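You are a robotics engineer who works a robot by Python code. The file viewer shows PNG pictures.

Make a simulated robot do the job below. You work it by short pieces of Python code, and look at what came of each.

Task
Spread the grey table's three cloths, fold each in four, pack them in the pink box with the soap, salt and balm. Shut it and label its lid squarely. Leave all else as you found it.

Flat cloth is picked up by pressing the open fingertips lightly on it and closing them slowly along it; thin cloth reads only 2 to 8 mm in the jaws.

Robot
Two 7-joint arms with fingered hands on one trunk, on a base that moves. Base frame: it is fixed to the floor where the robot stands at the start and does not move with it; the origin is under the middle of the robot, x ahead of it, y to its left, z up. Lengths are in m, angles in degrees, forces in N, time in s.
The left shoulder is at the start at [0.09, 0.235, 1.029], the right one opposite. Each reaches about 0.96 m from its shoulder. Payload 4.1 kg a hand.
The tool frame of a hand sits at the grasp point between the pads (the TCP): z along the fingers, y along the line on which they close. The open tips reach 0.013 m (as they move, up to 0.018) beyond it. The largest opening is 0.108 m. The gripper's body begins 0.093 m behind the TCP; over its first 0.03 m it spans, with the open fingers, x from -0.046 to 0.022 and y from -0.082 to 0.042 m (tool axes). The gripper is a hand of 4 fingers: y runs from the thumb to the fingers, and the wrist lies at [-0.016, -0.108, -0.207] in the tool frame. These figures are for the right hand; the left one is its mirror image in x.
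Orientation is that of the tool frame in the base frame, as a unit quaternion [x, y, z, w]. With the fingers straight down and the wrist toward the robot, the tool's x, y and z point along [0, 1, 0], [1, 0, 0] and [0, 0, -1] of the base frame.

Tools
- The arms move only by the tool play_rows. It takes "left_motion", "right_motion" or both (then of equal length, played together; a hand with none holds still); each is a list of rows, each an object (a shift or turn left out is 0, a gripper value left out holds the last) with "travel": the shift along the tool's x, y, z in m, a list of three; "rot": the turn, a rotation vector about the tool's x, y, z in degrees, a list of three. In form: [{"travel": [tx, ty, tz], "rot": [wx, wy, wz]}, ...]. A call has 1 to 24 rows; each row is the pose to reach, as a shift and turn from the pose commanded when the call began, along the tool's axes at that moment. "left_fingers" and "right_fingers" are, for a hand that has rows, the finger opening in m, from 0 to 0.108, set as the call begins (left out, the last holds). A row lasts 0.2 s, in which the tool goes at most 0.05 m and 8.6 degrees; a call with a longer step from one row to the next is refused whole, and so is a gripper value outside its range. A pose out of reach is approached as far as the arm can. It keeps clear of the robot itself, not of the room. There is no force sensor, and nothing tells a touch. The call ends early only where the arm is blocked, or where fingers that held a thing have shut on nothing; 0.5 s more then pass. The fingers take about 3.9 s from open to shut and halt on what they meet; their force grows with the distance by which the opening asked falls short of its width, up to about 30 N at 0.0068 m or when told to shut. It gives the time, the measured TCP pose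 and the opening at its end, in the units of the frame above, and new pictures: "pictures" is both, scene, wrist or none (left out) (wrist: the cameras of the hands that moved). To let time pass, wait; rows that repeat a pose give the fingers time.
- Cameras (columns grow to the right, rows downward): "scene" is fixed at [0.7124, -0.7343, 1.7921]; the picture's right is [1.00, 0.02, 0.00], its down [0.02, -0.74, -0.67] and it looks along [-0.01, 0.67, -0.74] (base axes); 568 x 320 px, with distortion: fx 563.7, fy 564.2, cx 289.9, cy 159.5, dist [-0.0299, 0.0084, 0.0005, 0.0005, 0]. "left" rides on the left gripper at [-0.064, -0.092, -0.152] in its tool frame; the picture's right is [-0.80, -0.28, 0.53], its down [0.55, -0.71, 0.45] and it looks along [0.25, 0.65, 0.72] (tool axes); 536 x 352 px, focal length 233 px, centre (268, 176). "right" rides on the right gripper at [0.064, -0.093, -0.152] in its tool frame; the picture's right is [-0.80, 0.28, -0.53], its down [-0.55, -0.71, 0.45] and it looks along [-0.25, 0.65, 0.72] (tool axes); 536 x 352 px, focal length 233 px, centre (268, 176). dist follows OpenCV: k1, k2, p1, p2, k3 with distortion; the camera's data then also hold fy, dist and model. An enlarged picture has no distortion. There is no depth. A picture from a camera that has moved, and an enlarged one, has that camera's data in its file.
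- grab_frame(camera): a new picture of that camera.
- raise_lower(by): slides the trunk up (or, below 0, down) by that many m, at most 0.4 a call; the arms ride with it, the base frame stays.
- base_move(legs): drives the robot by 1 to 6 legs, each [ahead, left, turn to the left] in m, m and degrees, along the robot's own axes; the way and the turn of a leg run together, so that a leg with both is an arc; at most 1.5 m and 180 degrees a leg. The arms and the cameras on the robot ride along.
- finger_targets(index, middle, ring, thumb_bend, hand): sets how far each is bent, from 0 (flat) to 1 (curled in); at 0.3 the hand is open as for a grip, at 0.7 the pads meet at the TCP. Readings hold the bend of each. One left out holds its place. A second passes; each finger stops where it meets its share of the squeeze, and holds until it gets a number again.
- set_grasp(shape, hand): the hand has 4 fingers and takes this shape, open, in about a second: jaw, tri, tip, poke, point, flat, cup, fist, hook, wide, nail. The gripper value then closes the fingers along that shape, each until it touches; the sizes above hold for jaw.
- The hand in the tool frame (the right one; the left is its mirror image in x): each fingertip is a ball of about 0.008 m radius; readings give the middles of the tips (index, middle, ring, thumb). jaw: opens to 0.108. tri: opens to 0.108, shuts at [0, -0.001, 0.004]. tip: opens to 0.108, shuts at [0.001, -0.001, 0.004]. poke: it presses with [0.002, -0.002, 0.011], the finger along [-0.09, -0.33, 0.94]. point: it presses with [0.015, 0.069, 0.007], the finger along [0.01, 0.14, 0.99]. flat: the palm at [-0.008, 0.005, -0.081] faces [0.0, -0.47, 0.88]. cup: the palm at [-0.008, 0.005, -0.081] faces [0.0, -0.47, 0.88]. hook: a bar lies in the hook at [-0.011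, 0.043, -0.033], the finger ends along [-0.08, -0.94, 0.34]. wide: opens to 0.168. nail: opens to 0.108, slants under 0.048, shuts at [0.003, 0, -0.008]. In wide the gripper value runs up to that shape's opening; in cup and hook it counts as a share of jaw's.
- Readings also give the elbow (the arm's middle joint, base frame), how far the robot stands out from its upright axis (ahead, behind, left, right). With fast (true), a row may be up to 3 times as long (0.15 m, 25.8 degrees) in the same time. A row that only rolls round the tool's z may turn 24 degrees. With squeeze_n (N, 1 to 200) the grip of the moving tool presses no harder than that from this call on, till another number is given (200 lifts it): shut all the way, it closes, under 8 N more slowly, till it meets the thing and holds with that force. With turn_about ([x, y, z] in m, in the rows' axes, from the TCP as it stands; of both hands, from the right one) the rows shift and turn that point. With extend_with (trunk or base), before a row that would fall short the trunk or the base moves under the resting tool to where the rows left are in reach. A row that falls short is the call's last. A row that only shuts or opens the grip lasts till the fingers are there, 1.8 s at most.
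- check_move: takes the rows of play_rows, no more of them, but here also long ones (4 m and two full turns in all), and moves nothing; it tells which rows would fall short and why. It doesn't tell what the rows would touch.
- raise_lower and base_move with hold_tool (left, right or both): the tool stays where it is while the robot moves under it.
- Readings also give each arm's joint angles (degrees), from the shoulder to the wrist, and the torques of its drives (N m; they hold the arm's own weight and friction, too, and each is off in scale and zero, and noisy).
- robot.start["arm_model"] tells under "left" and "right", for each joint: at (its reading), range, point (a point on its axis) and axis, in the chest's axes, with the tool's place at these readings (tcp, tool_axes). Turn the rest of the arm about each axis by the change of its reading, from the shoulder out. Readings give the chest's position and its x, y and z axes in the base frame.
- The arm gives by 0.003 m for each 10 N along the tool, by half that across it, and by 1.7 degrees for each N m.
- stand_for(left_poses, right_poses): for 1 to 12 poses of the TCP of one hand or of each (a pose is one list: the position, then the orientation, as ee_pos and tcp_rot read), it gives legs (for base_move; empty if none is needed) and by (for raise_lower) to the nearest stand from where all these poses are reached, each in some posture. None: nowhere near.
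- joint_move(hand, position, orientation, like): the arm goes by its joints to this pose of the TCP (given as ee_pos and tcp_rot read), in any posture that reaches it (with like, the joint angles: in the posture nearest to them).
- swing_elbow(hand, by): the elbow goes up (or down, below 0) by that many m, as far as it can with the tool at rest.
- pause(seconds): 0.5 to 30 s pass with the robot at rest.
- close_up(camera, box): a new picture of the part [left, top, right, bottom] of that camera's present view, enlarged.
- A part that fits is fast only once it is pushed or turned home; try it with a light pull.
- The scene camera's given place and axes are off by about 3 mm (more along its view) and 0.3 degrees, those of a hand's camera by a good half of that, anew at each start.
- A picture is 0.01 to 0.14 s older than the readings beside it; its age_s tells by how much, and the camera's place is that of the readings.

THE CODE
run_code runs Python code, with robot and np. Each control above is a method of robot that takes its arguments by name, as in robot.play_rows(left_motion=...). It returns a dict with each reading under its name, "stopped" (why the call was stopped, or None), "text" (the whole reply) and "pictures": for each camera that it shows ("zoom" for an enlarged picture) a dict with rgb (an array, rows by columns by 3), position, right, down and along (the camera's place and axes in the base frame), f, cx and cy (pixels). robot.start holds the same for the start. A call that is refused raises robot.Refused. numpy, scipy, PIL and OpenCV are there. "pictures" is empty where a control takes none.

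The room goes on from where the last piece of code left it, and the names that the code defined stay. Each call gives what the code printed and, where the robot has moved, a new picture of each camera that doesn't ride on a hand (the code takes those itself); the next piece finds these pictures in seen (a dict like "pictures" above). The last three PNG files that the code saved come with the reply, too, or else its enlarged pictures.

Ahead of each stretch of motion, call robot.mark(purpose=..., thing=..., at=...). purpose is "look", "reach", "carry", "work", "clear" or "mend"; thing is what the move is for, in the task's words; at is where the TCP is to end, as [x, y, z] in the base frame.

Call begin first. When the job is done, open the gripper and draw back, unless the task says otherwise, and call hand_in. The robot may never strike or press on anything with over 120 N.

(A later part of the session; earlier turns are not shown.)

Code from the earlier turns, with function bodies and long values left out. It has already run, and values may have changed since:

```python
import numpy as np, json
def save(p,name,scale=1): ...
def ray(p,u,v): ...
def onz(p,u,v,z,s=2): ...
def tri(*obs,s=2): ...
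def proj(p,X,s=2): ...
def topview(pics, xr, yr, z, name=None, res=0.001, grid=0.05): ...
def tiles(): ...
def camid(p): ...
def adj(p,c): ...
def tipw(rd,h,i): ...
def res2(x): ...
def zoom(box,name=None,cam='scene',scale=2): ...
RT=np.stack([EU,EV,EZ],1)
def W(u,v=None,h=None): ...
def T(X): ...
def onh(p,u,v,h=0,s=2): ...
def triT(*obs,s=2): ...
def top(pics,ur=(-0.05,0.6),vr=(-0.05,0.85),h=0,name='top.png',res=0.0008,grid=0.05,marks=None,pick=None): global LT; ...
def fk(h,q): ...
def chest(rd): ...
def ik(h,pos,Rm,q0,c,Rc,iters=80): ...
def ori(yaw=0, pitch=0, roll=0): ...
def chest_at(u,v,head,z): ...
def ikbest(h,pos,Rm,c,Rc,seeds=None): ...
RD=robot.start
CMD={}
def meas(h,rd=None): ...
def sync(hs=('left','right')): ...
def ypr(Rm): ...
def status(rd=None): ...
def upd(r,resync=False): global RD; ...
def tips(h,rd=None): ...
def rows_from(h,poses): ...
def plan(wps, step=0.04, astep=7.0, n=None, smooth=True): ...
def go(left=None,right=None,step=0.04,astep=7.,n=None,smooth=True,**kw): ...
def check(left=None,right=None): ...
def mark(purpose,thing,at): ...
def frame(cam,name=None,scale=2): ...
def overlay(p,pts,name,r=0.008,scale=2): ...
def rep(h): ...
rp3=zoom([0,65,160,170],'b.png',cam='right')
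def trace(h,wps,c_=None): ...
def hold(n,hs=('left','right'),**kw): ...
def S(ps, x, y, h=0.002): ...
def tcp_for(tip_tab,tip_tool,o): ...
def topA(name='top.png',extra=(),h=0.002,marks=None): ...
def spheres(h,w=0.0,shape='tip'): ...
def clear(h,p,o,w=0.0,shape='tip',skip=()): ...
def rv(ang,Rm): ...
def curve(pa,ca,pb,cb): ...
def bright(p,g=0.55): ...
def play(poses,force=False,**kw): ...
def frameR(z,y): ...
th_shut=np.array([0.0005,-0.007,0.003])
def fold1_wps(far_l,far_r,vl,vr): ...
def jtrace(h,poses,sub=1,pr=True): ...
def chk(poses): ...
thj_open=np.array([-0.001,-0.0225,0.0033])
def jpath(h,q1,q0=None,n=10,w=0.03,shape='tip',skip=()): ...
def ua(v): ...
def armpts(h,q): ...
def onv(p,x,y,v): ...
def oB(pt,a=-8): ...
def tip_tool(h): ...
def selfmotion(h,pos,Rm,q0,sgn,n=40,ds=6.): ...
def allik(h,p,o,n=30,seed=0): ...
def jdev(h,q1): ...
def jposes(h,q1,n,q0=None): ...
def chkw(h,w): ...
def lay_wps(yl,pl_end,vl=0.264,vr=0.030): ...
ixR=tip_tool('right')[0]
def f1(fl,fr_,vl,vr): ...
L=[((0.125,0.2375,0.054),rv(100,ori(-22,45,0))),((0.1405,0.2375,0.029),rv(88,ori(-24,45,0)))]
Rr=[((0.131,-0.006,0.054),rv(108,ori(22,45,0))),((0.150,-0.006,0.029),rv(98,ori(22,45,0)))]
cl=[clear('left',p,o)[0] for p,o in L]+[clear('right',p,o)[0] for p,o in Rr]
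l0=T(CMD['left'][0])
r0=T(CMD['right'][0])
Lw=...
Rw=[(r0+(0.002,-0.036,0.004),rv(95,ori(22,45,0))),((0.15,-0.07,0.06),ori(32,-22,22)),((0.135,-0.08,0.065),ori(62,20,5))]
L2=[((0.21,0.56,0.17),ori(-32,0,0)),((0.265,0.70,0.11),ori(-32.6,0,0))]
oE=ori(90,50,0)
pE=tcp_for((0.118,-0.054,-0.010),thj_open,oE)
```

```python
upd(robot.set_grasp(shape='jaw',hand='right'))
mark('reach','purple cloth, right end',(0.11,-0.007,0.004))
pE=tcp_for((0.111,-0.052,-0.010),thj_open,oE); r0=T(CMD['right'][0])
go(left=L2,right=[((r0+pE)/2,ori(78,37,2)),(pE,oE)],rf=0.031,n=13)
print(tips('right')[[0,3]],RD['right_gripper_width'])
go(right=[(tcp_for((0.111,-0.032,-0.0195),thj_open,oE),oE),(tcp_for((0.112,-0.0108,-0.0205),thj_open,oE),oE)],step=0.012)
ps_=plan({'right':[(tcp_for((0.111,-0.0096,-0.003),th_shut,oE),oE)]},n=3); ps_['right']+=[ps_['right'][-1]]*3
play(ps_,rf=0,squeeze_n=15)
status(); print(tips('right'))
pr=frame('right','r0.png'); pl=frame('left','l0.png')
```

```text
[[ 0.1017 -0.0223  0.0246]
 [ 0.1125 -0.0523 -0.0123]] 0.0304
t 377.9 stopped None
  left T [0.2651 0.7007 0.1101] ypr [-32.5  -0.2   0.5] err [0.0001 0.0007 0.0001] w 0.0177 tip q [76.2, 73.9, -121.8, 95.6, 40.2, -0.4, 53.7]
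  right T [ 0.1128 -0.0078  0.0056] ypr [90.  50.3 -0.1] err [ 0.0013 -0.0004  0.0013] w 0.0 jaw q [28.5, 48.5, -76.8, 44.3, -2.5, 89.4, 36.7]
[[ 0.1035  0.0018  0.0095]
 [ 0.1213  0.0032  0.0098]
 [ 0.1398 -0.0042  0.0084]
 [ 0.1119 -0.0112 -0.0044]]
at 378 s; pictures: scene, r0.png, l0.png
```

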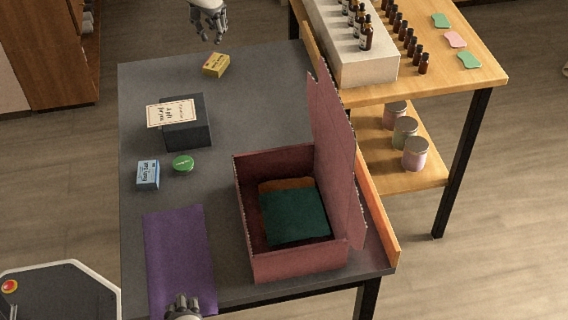

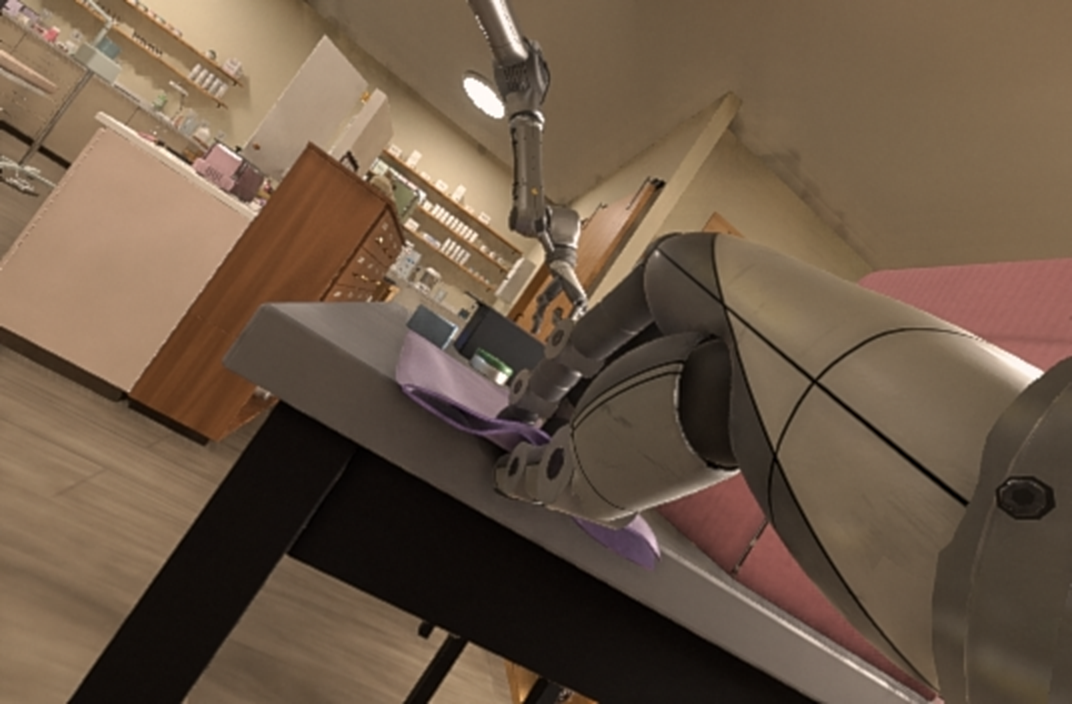

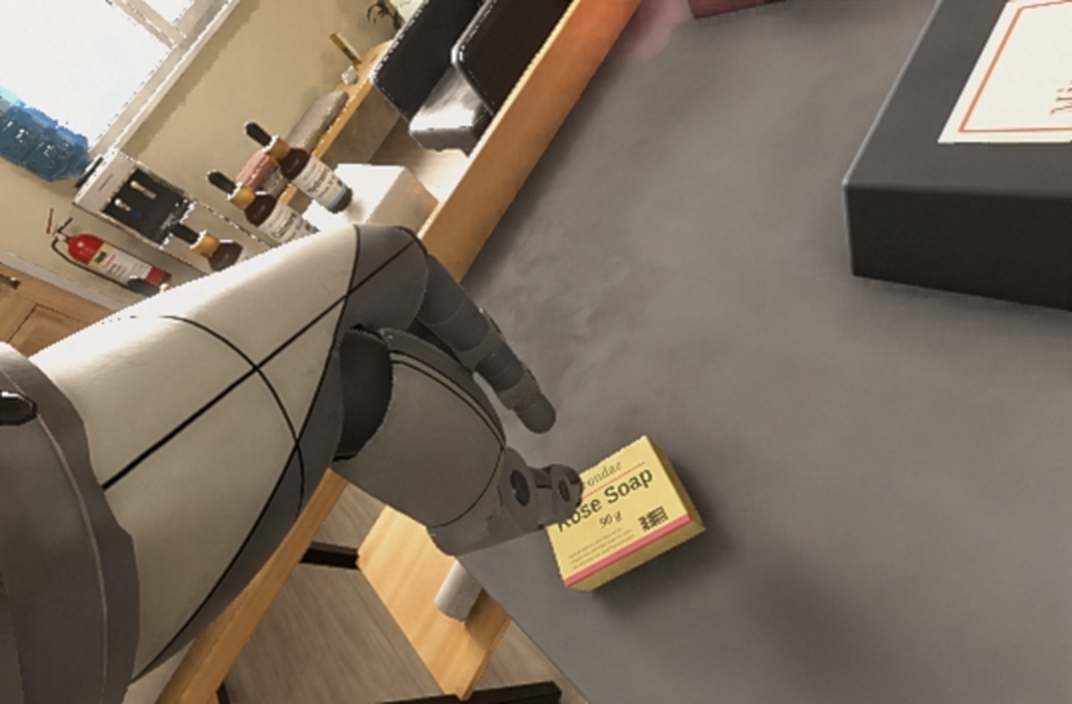

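```python
lsoap=pl
mark('work','fold the purple cloth in four',(0.11,0.095,0.024))
Rw=[((0.111,-0.022,0.022),ori(90,46,0)),((0.112,-0.065,0.055),ori(90,38,0)),((0.113,-0.103,0.088),ori(90,30,0))]
go(right=Rw,step=0.016)
status()
ps=topA()
pr=frame('right','r0.png')
```

```text
t 380.0 stopped None
  left T [0.2652 0.7003 0.1104] ypr [-32.5  -0.2   0.5] err [0.0002 0.0003 0.0004] w 0.0177 tip q [76.3, 74.0, -121.8, 95.7, 40.2, -0.5, 53.7]
  right T [ 0.1135 -0.1029  0.0874] ypr [90.4 30.1  0.1] err [ 0.0005  0.0001 -0.0006] w 0.0 jaw q [33.6, 71.4, -77.7, 66.5, -11.7, 74.5, 45.9]
at 381 s; pictures: scene, top.png, r0.png
```

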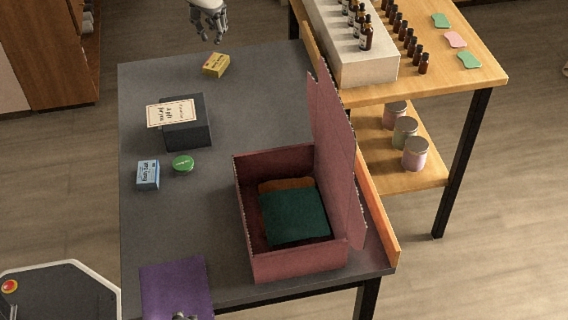

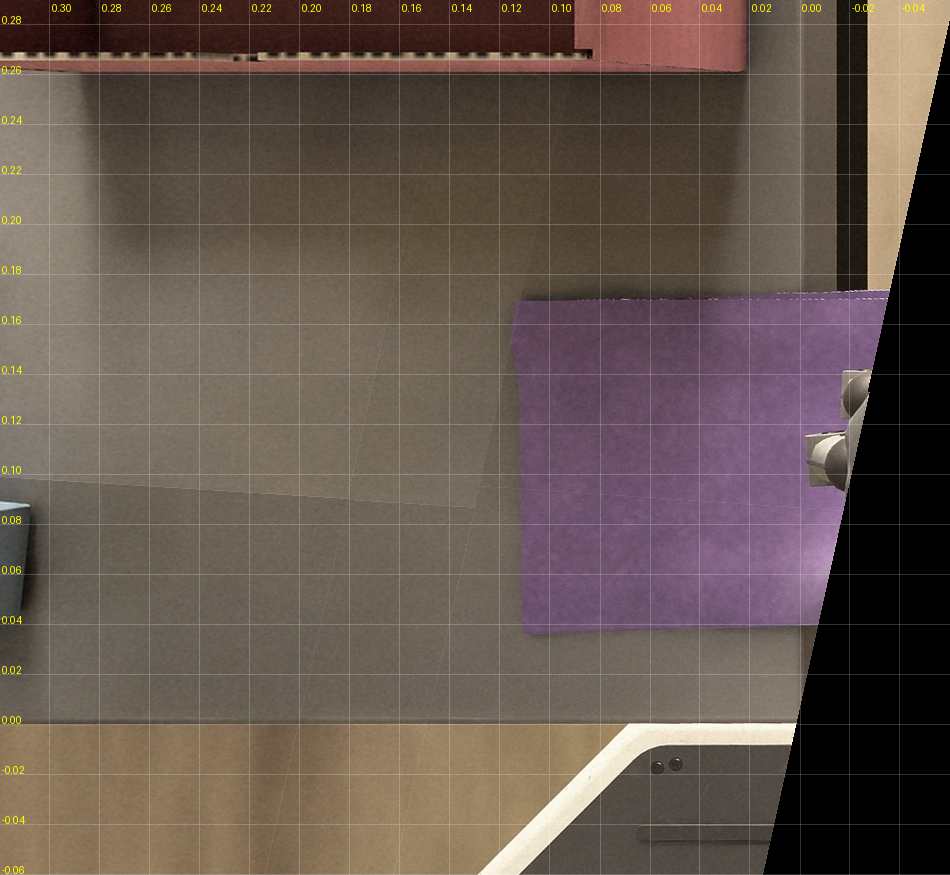

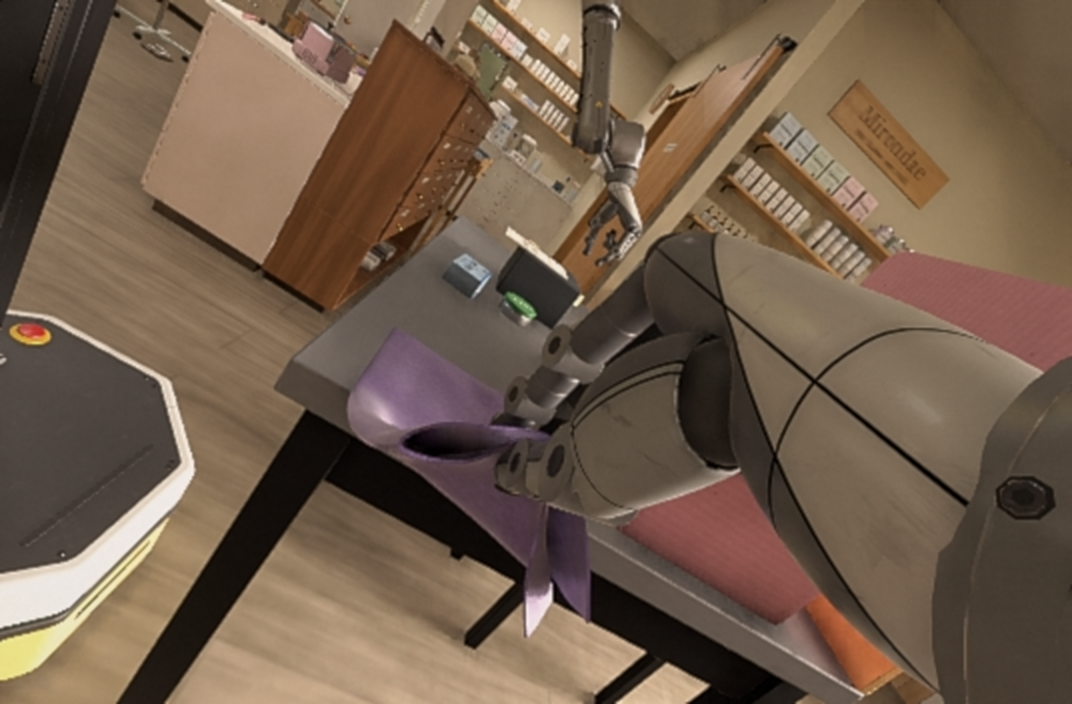

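```python
Rw=[((u,v,h),ori(90,pt,0)) for u,v,h,pt in [(0.107,-0.066,0.117,18),(0.102,-0.015,0.127,2),(0.0995,0.041,0.102,-20),(0.0985,0.080,0.055,-38),(0.098,0.0975,0.025,-44)]]
go(right=Rw,step=[.025,.025,.025,.02,.012],astep=7)
status()
ps=topA()
pr=frame('right','r0.png'); z=zoom([110,200,290,320],'z0.png')
```

```text
t 384.6 stopped None
  left T [0.2653 0.7014 0.11  ] ypr [-32.5  -0.2   0.5] err [0.0003 0.0014 0.    ] w 0.0177 tip q [76.1, 74.1, -121.6, 95.9, 40.0, -0.6, 53.6]
  right T [0.0977 0.0977 0.0247] ypr [ 90.1 -44.    0.1] err [-0.0003  0.0002 -0.0003] w 0.0 jaw q [80.2, 38.1, -115.7, 92.5, -99.0, 51.7, 165.3]
at 385 s; pictures: scene, top.png, r0.png, z0.png
```

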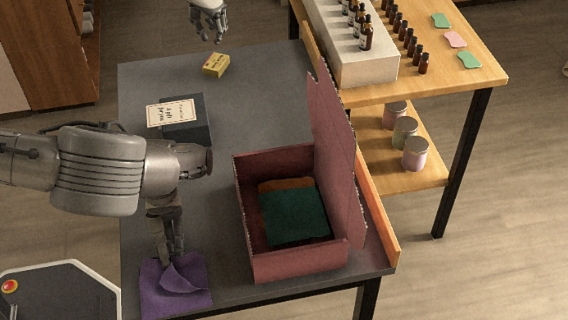

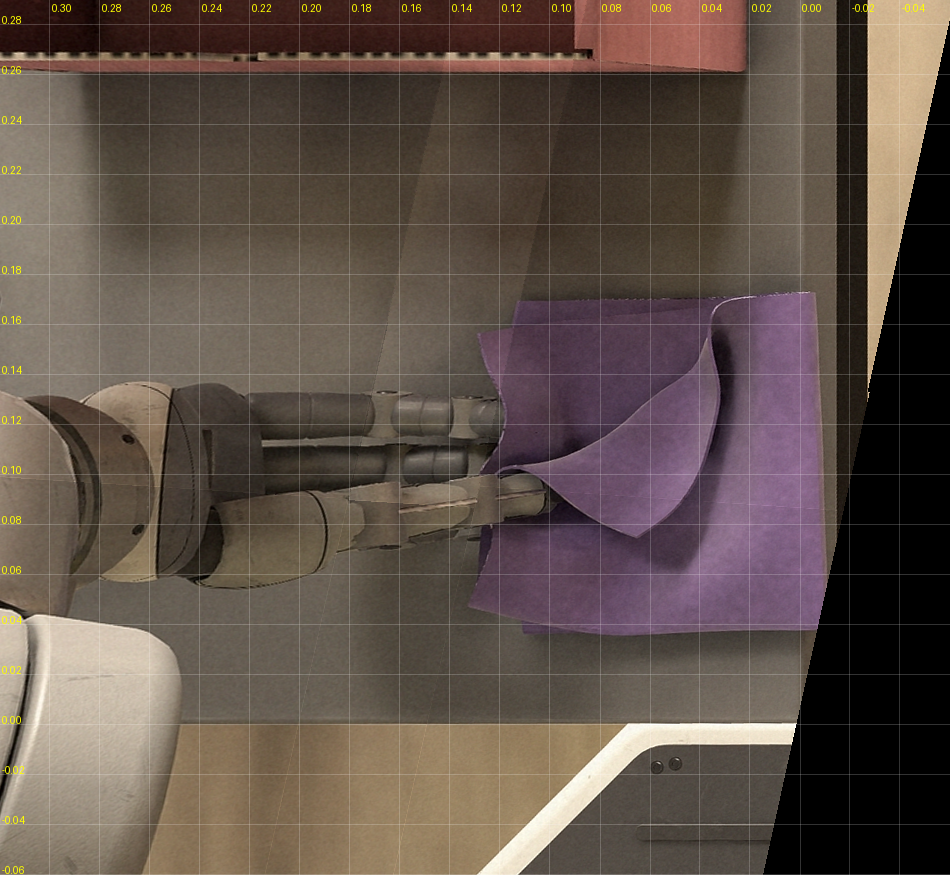

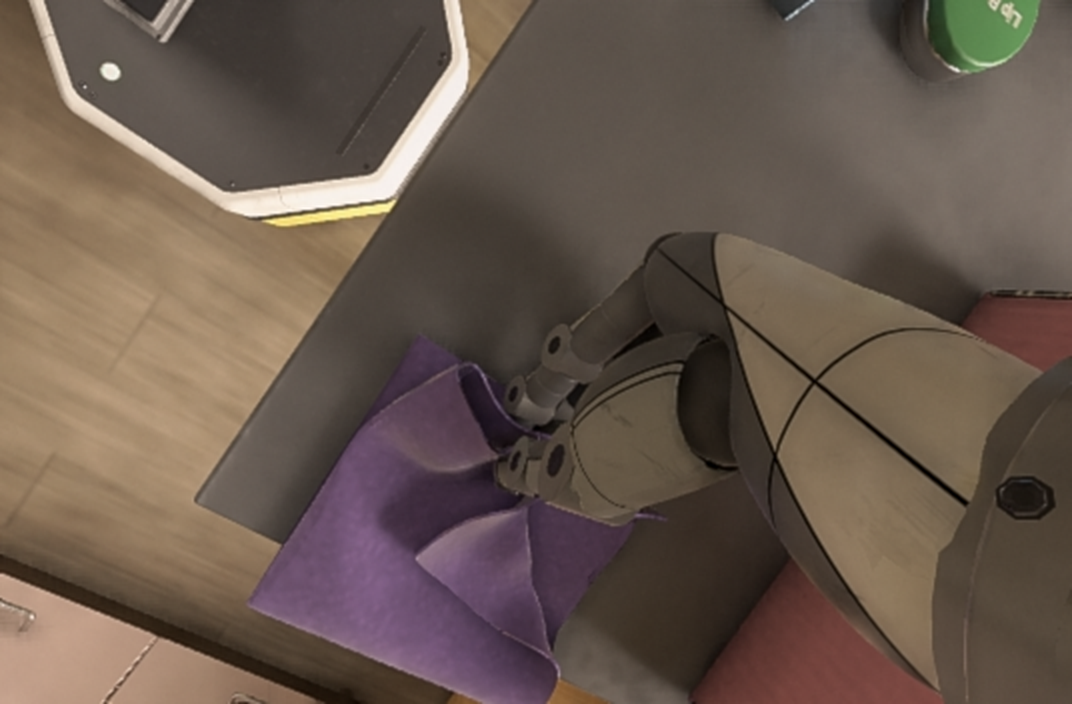

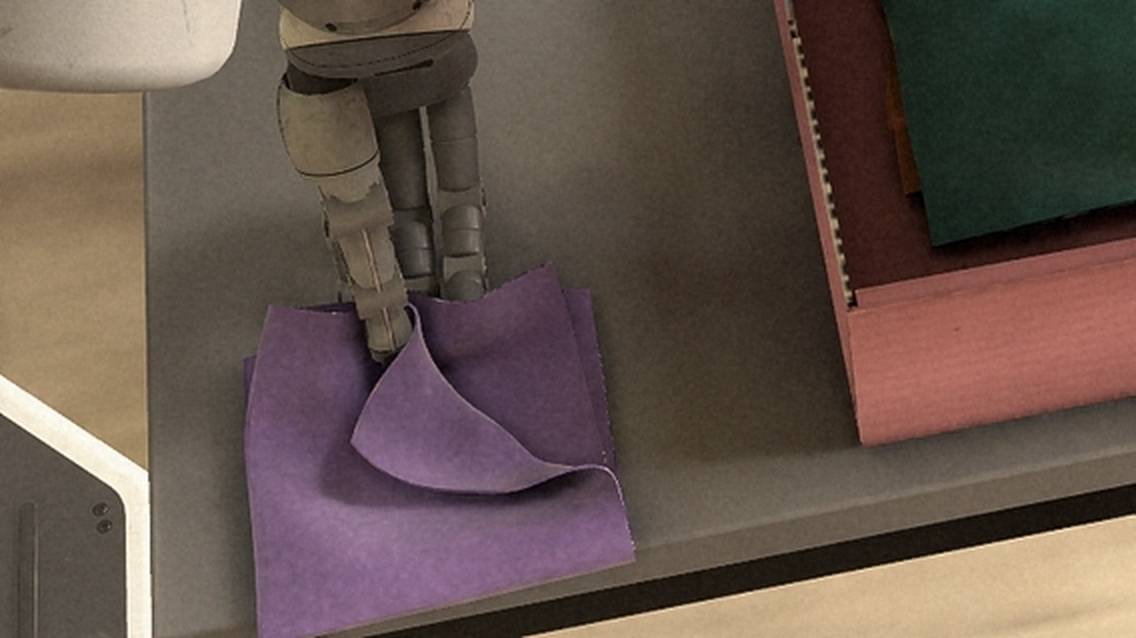

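```python
zr=zoom([170,160,330,352],'zr.png',cam='right'); zs=zoom([130,240,230,320],'zs.png')
print('tip',triT((pr,415,558),(z,351,443)))
print('side edge'); curve(z,[(400,478),(450,490),(500,492),(550,478),(600,466),(622,490)],pr,[(415,558),(450,590),(490,625),(530,645),(552,658),(560,680),(552,700)])
print('end edge'); curve(z,[(365,405),(385,370),(408,335)],pr,[(415,558),(440,535),(470,520),(500,511),(527,508)])
print(tips('right')); print(RD['right_bend'] if 'right_bend' in RD else [k for k in RD if 'right' in k])
```

```text
tip (array([0.0808, 0.0432, 0.0381]), [0.0005, 0.0005])
side edge
   (400, 478) [0.0949 0.0331 0.0245] 0.0 16
   (450, 490) [0.1119 0.0267 0.0205] 0.0001 40
   (500, 492) [0.1294 0.0223 0.0199] 0.0001 63
   (550, 478) [0.1479 0.0229 0.0219] 0.0 93
   (600, 466) [0.1664 0.0213 0.0261] 0.0 148
   (622, 490) [0.1725 0.0159 0.0157] 0.0 142
end edge
   (365, 405) [0.0861 0.0581 0.0373] 0.0 65
   (385, 370) [0.0944 0.0706 0.0384] 0.0 128
   (408, 335) [0.1041 0.0815 0.0418] 0.0 198
[[0.0866 0.0986 0.0166]
 [0.1078 0.1004 0.0148]
 [0.1244 0.0972 0.0266]
 [0.0973 0.0901 0.0261]]
[0.69, 0.68, 0.72, 0.7]
at 385 s; pictures: zr.png, zs.png
```

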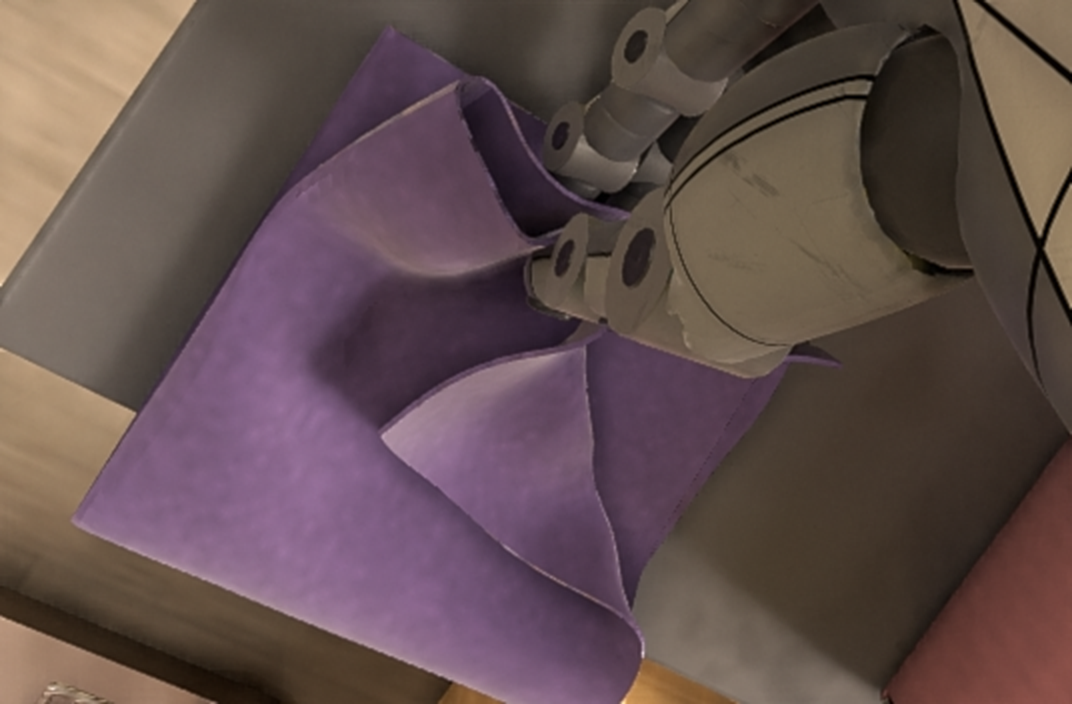

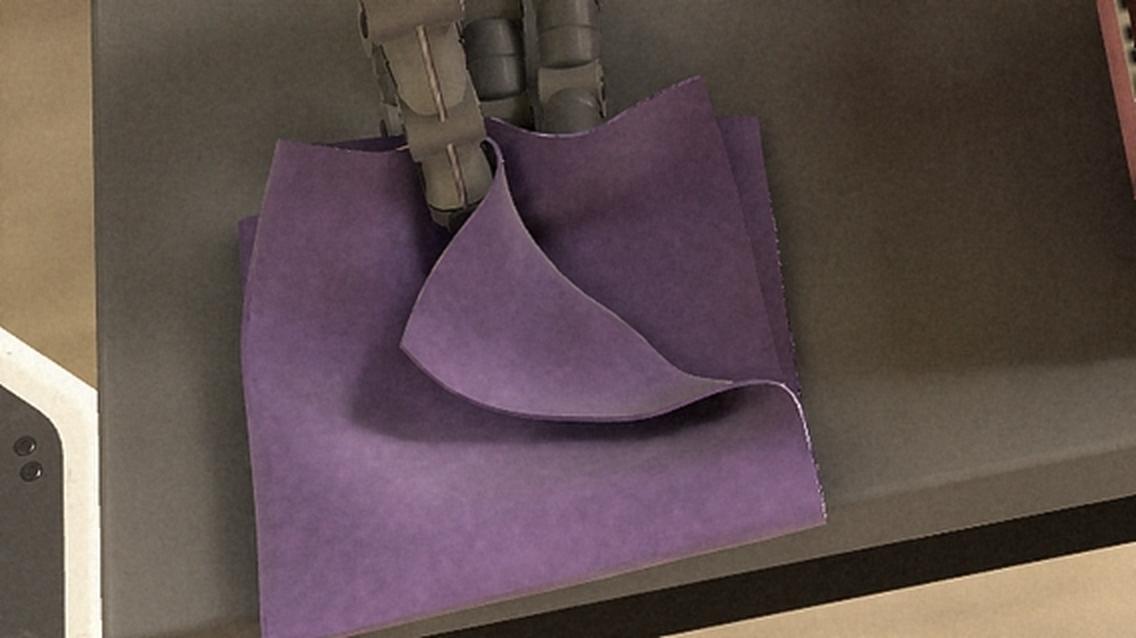

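```python
mark('mend','purple cloth, flopped corner',(0.185,0.10,0.02))
oS=rv(-12,ori(90,-20,0)); oM=rv(-5,ori(90,-33,0))
th16=np.array([0,-0.0155,0.003])
w1=[(tcp_for((0.096,0.086,0.027),th16,oM),oM),(tcp_for((0.097,0.078,0.0255),thj_open,oS),oS)]
w2=[(tcp_for((0.122,0.075,0.0245),thj_open,oS),oS),(tcp_for((0.187,0.079,0.024),thj_open,oS),oS)]
for (p,o),w in zip(w1+w2,(0.016,0.03,0.03,0.03)):
    Rm=RT.T@o; print(p.round(3),[(p+Rm@np.array(t)).round(3) for t in ([0.009,0.008+w/2,0.004],[-0.028,0.008+w/2,0])],clear('right',p,o,w,'jaw'))
print(chk(plan({'right':w1+w2})))
go(right=w1,rf=0.03,n=6)
print(tips('right').round(3))
zs=zoom([130,240,230,320],'zs.png'); zr=zoom([150,160,330,352],'zr.png',cam='right')
```

```text
[0.097 0.101 0.021] [array([0.089, 0.112, 0.008]), array([0.125, 0.114, 0.015])] [(0.001, 'table', 15), (0.121, 'boxF', 9)]
[0.097 0.1   0.021] [array([0.091, 0.121, 0.008]), array([0.126, 0.122, 0.019])] [(0.003, 'table', 15), (0.127, 'boxF', 16)]
[0.122 0.097 0.02 ] [array([0.116, 0.118, 0.007]), array([0.151, 0.119, 0.018])] [(0.002, 'table', 15), (0.102, 'boxF', 16)]
[0.187 0.101 0.019] [array([0.181, 0.122, 0.006]), array([0.216, 0.123, 0.017])] [(0.001, 'table', 15), (0.037, 'boxF', 16)]
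every row is in reach
[[0.092 0.117 0.009]
 [0.11  0.118 0.013]
 [0.125 0.118 0.02 ]
 [0.096 0.087 0.023]]
at 387 s; pictures: scene, zs.png, zr.png
```

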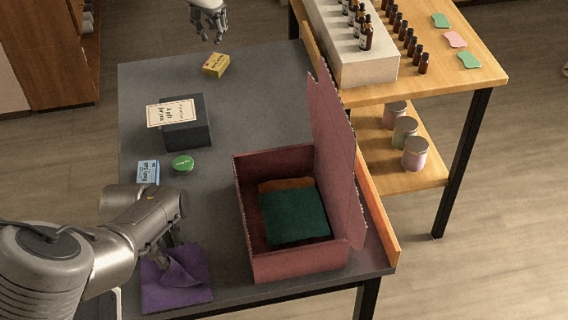

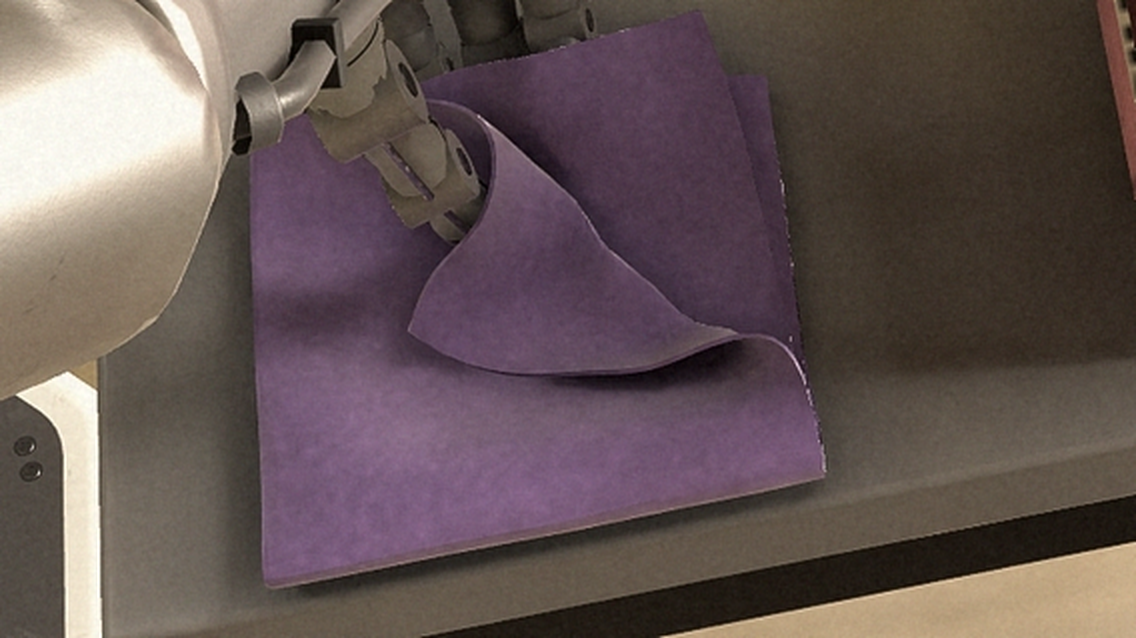

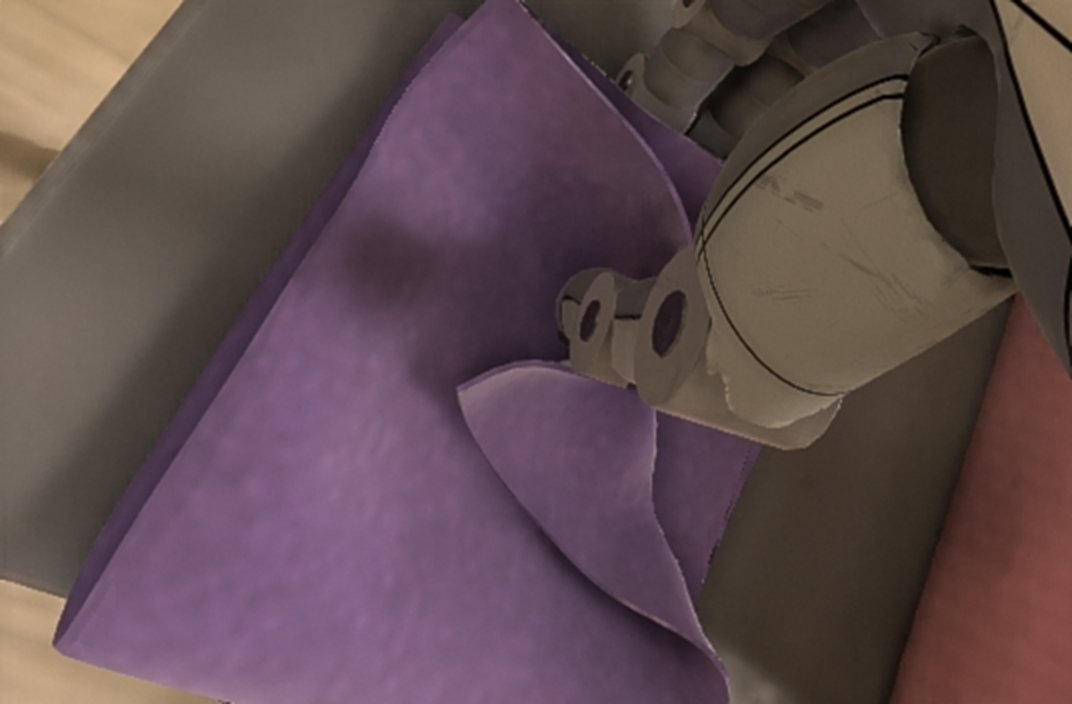

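```python
status(); print(tips('right').round(4),RD['right_bend'])
ps=topA(h=0.008)
print('tip',triT((zr,458,388),(zs,409,331)))
pr=frame('right','r0.png')
```

```text
t 386.6 stopped None
  left T [0.2654 0.7014 0.11  ] ypr [-32.5  -0.2   0.5] err [0.0004 0.0014 0.    ] w 0.0177 tip q [76.2, 74.1, -121.7, 95.8, 40.1, -0.5, 53.7]
  right T [0.0975 0.1007 0.0205] ypr [ 85.9 -19.5 -12.6] err [ 0.0005  0.0004 -0.0003] w 0.0247 jaw q [66.5, 55.7, -101.3, 104.9, -118.4, 34.6, 164.4]
[[0.0916 0.1165 0.0095]
 [0.1098 0.1183 0.0129]
 [0.1247 0.118  0.0204]
 [0.0962 0.0873 0.0228]] [0.64, 0.62, 0.63, 0.63]
tip (array([0.0799, 0.0575, 0.0203]), [0.0003, 0.0003])
at 387 s; pictures: top.png, r0.png
```

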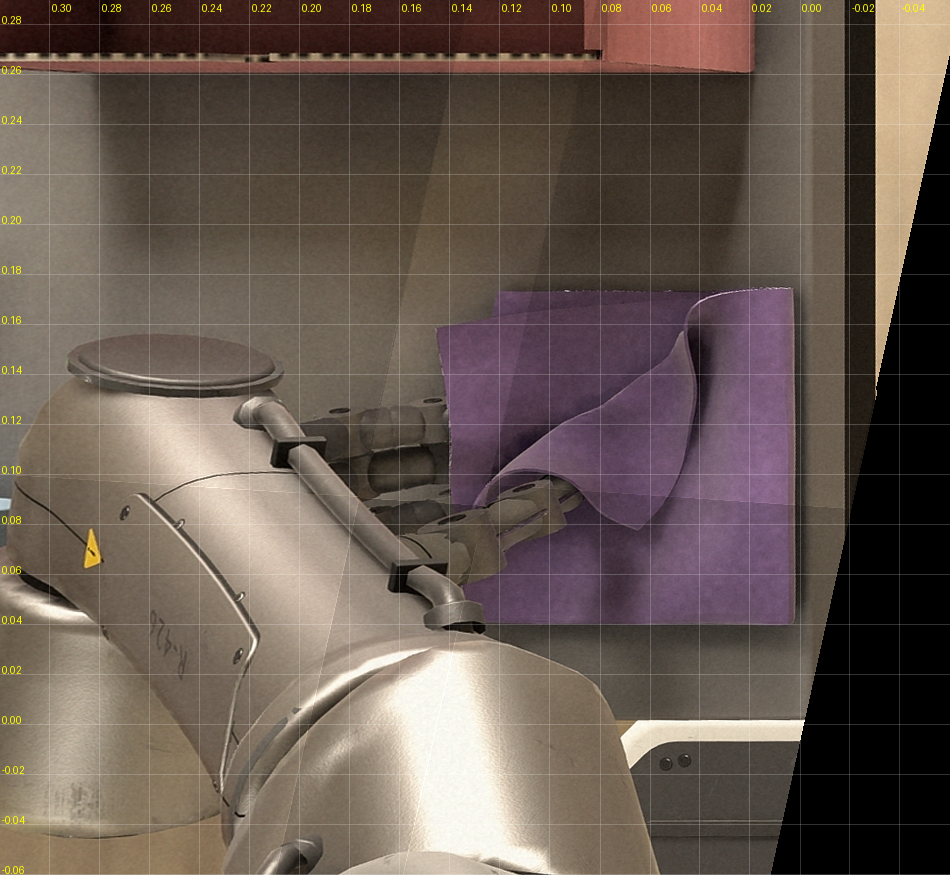

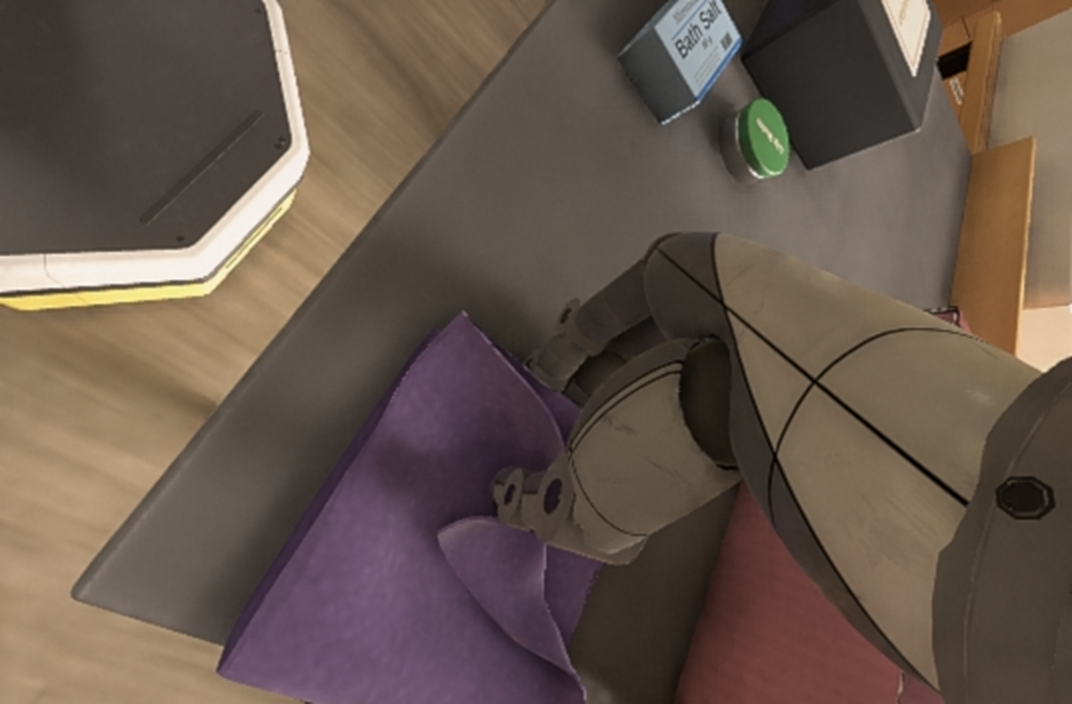

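```python
r0=T(CMD['right'][0])
w2=[(r0+(0.002,-0.001,0.0055),oS),(r0+(0.028,-0.003,0.006),oS),(r0+(0.09,0.004,0.0055),oS)]
print([clear('right',p,o,0.03,'jaw') for p,o in w2])
go(right=w2,step=[.005,.012,.014])
print(tips('right').round(3))
zs=zoom([130,230,250,320],'zs.png'); pr=frame('right','r0.png')
```

```text
[[(0.008, 'table', 15), (0.125, 'boxF', 16)], [(0.009, 'table', 15), (0.099, 'boxF', 16)], [(0.008, 'table', 15), (0.037, 'boxF', 16)]]
[[0.182 0.124 0.012]
 [0.199 0.125 0.015]
 [0.215 0.126 0.022]
 [0.187 0.082 0.03 ]]
at 389 s; pictures: scene, zs.png, r0.png
```

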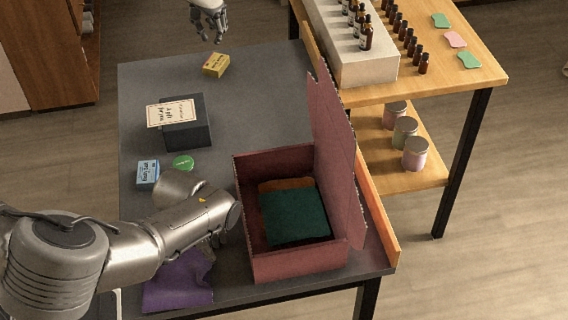

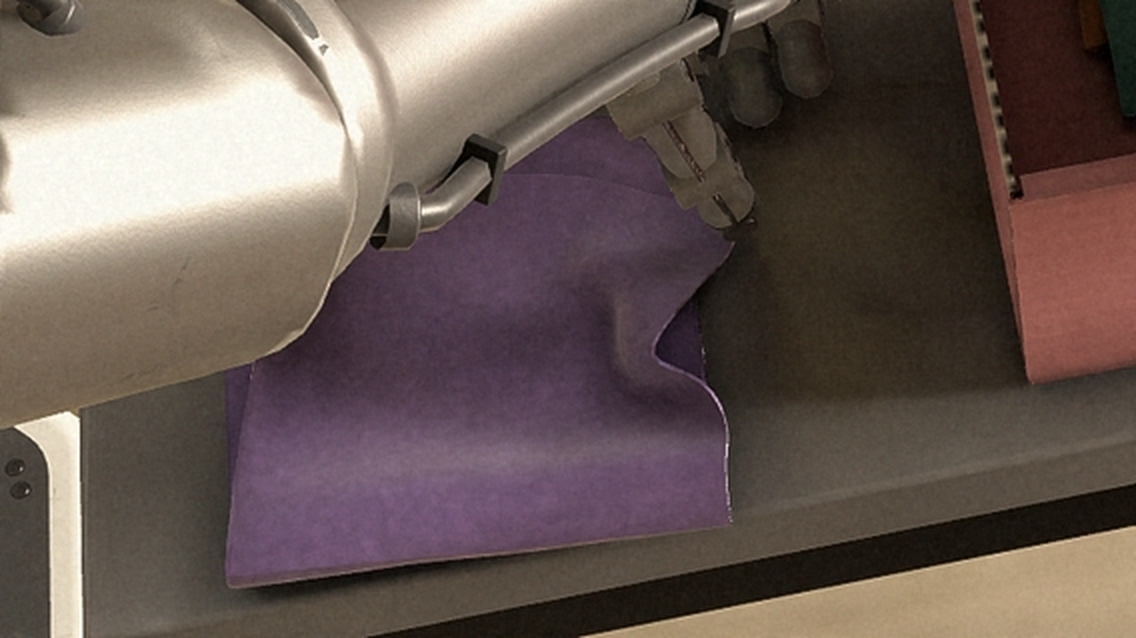

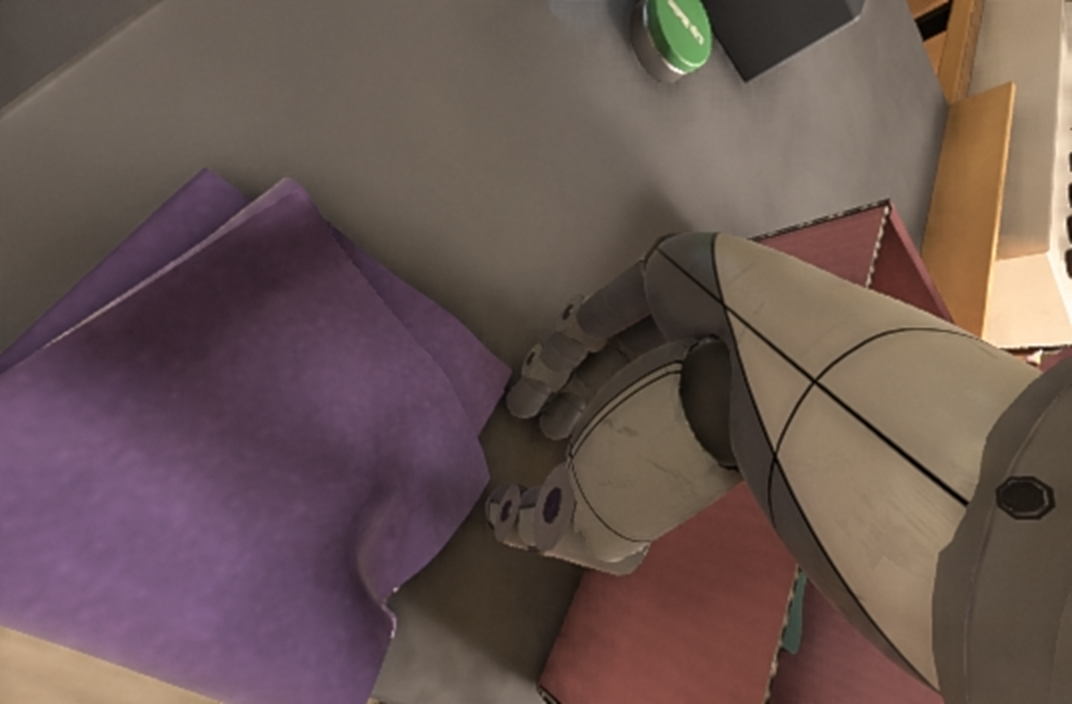

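```python
mark('clear','purple cloth, folded in four',(0.12,-0.06,0.075))
r0=T(CMD['right'][0])
Rw=[(r0+(-0.002,0.003,0.035),rv(-10,ori(90,-18,0))),((0.15,0.04,0.10),ori(88,2,-4)),((0.112,-0.05,0.075),ori(88,26,0))]
go(right=Rw,step=[.018,.04,.045],astep=8)
upd(robot.set_grasp(shape='tip',hand='right'))
status()
ps=topA(h=0.008); pr=frame('right','r0.png')
```

```text
t 392.8 stopped None
  left T [0.2652 0.7003 0.1104] ypr [-32.5  -0.2   0.5] err [0.0002 0.0003 0.0004] w 0.0177 tip q [75.9, 73.9, -121.5, 95.5, 40.1, -0.5, 53.6]
  right T [ 0.1133 -0.0499  0.073 ] ypr [88.  26.2 -0.1] err [ 0.0013  0.0001 -0.002 ] w 0.1066 tip q [25.1, 68.3, -62.2, 74.6, -25.2, 63.7, 56.9]
at 393 s; pictures: scene, top.png, r0.png
```

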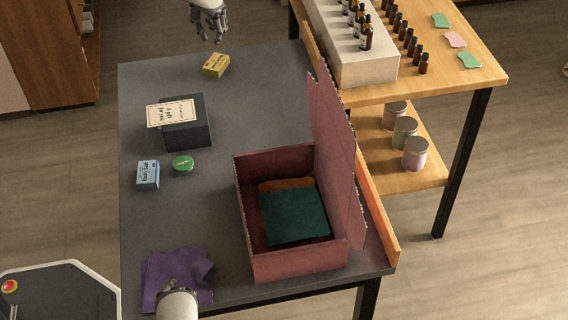

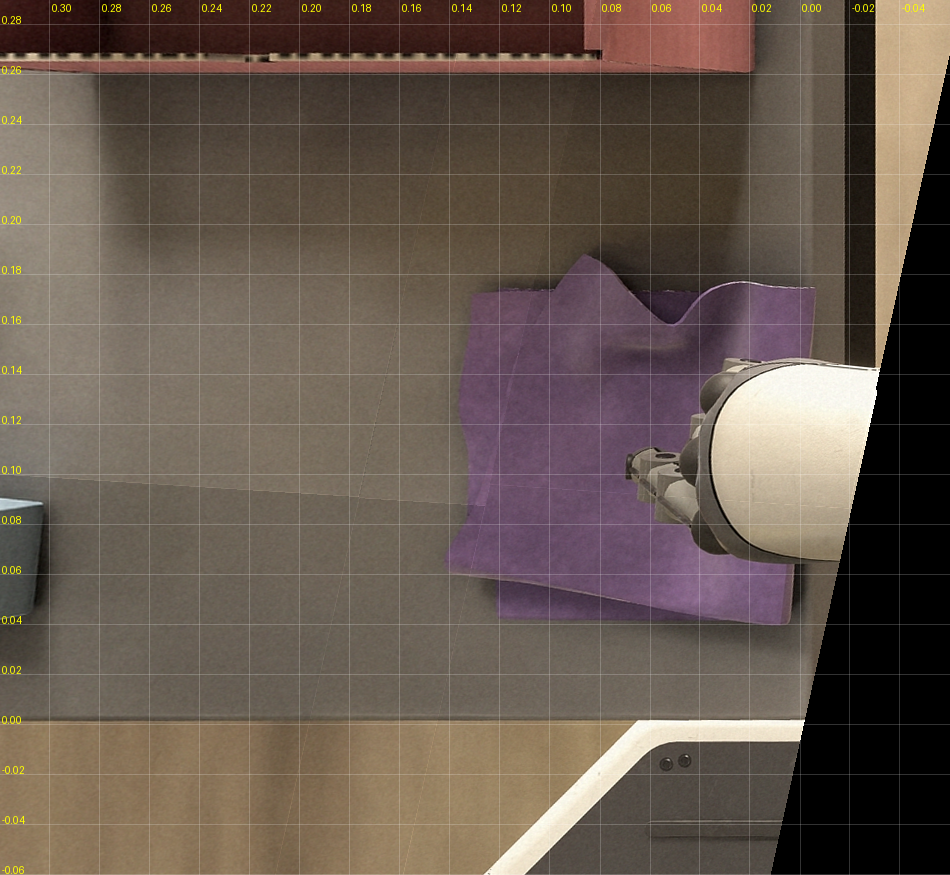

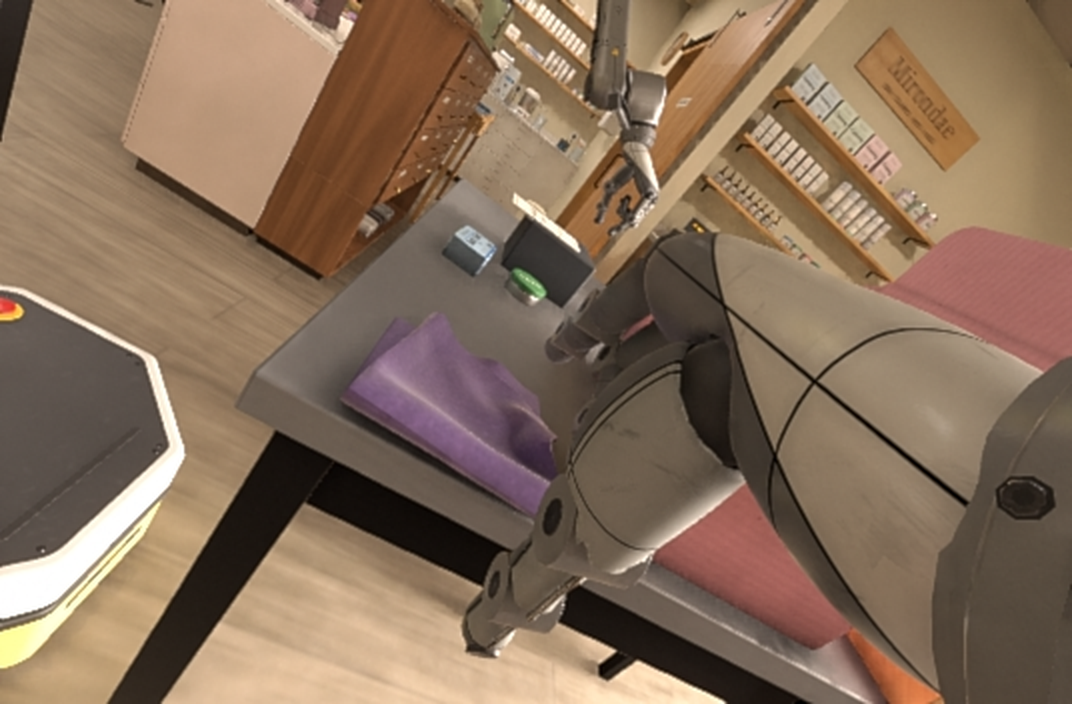

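```python
mark('reach','purple cloth, crease',(0.107,0.0,-0.005))
oQ=ori(88,40,0)
go(right=[(tcp_for((0.108,0.022,0.05),ixR,oQ),oQ),(tcp_for((0.108,0.026,0.03),ixR,oQ),oQ)],rf=0.048,n=11)
print(tips('right').round(4),RD['right_gripper_width'])
go(right=[(tcp_for((0.108,0.026,0.0115),ixR,oQ),oQ)],n=3)
print(tips('right')[0].round(4))
mark('work','purple cloth, slide its crease over the edge',(0.107,-0.02,-0.005))
go(right=[(tcp_for((0.108,0.004,0.0115),ixR,oQ),oQ)],n=4)
print(tips('right').round(4))
ps=topA(h=0.008); pr=frame('right','r0.png')
```

```text
[[ 0.108   0.0262  0.029 ]
 [ 0.114  -0.036   0.0478]
 [ 0.1322 -0.0458  0.0527]
 [ 0.109  -0.0241 -0.0111]] 0.0486
[0.1081 0.0265 0.0106]
[[ 0.1085  0.0041  0.0102]
 [ 0.1144 -0.0581  0.029 ]
 [ 0.1326 -0.0679  0.0339]
 [ 0.1095 -0.0462 -0.0299]]
at 398 s; pictures: scene, top.png, r0.png
```

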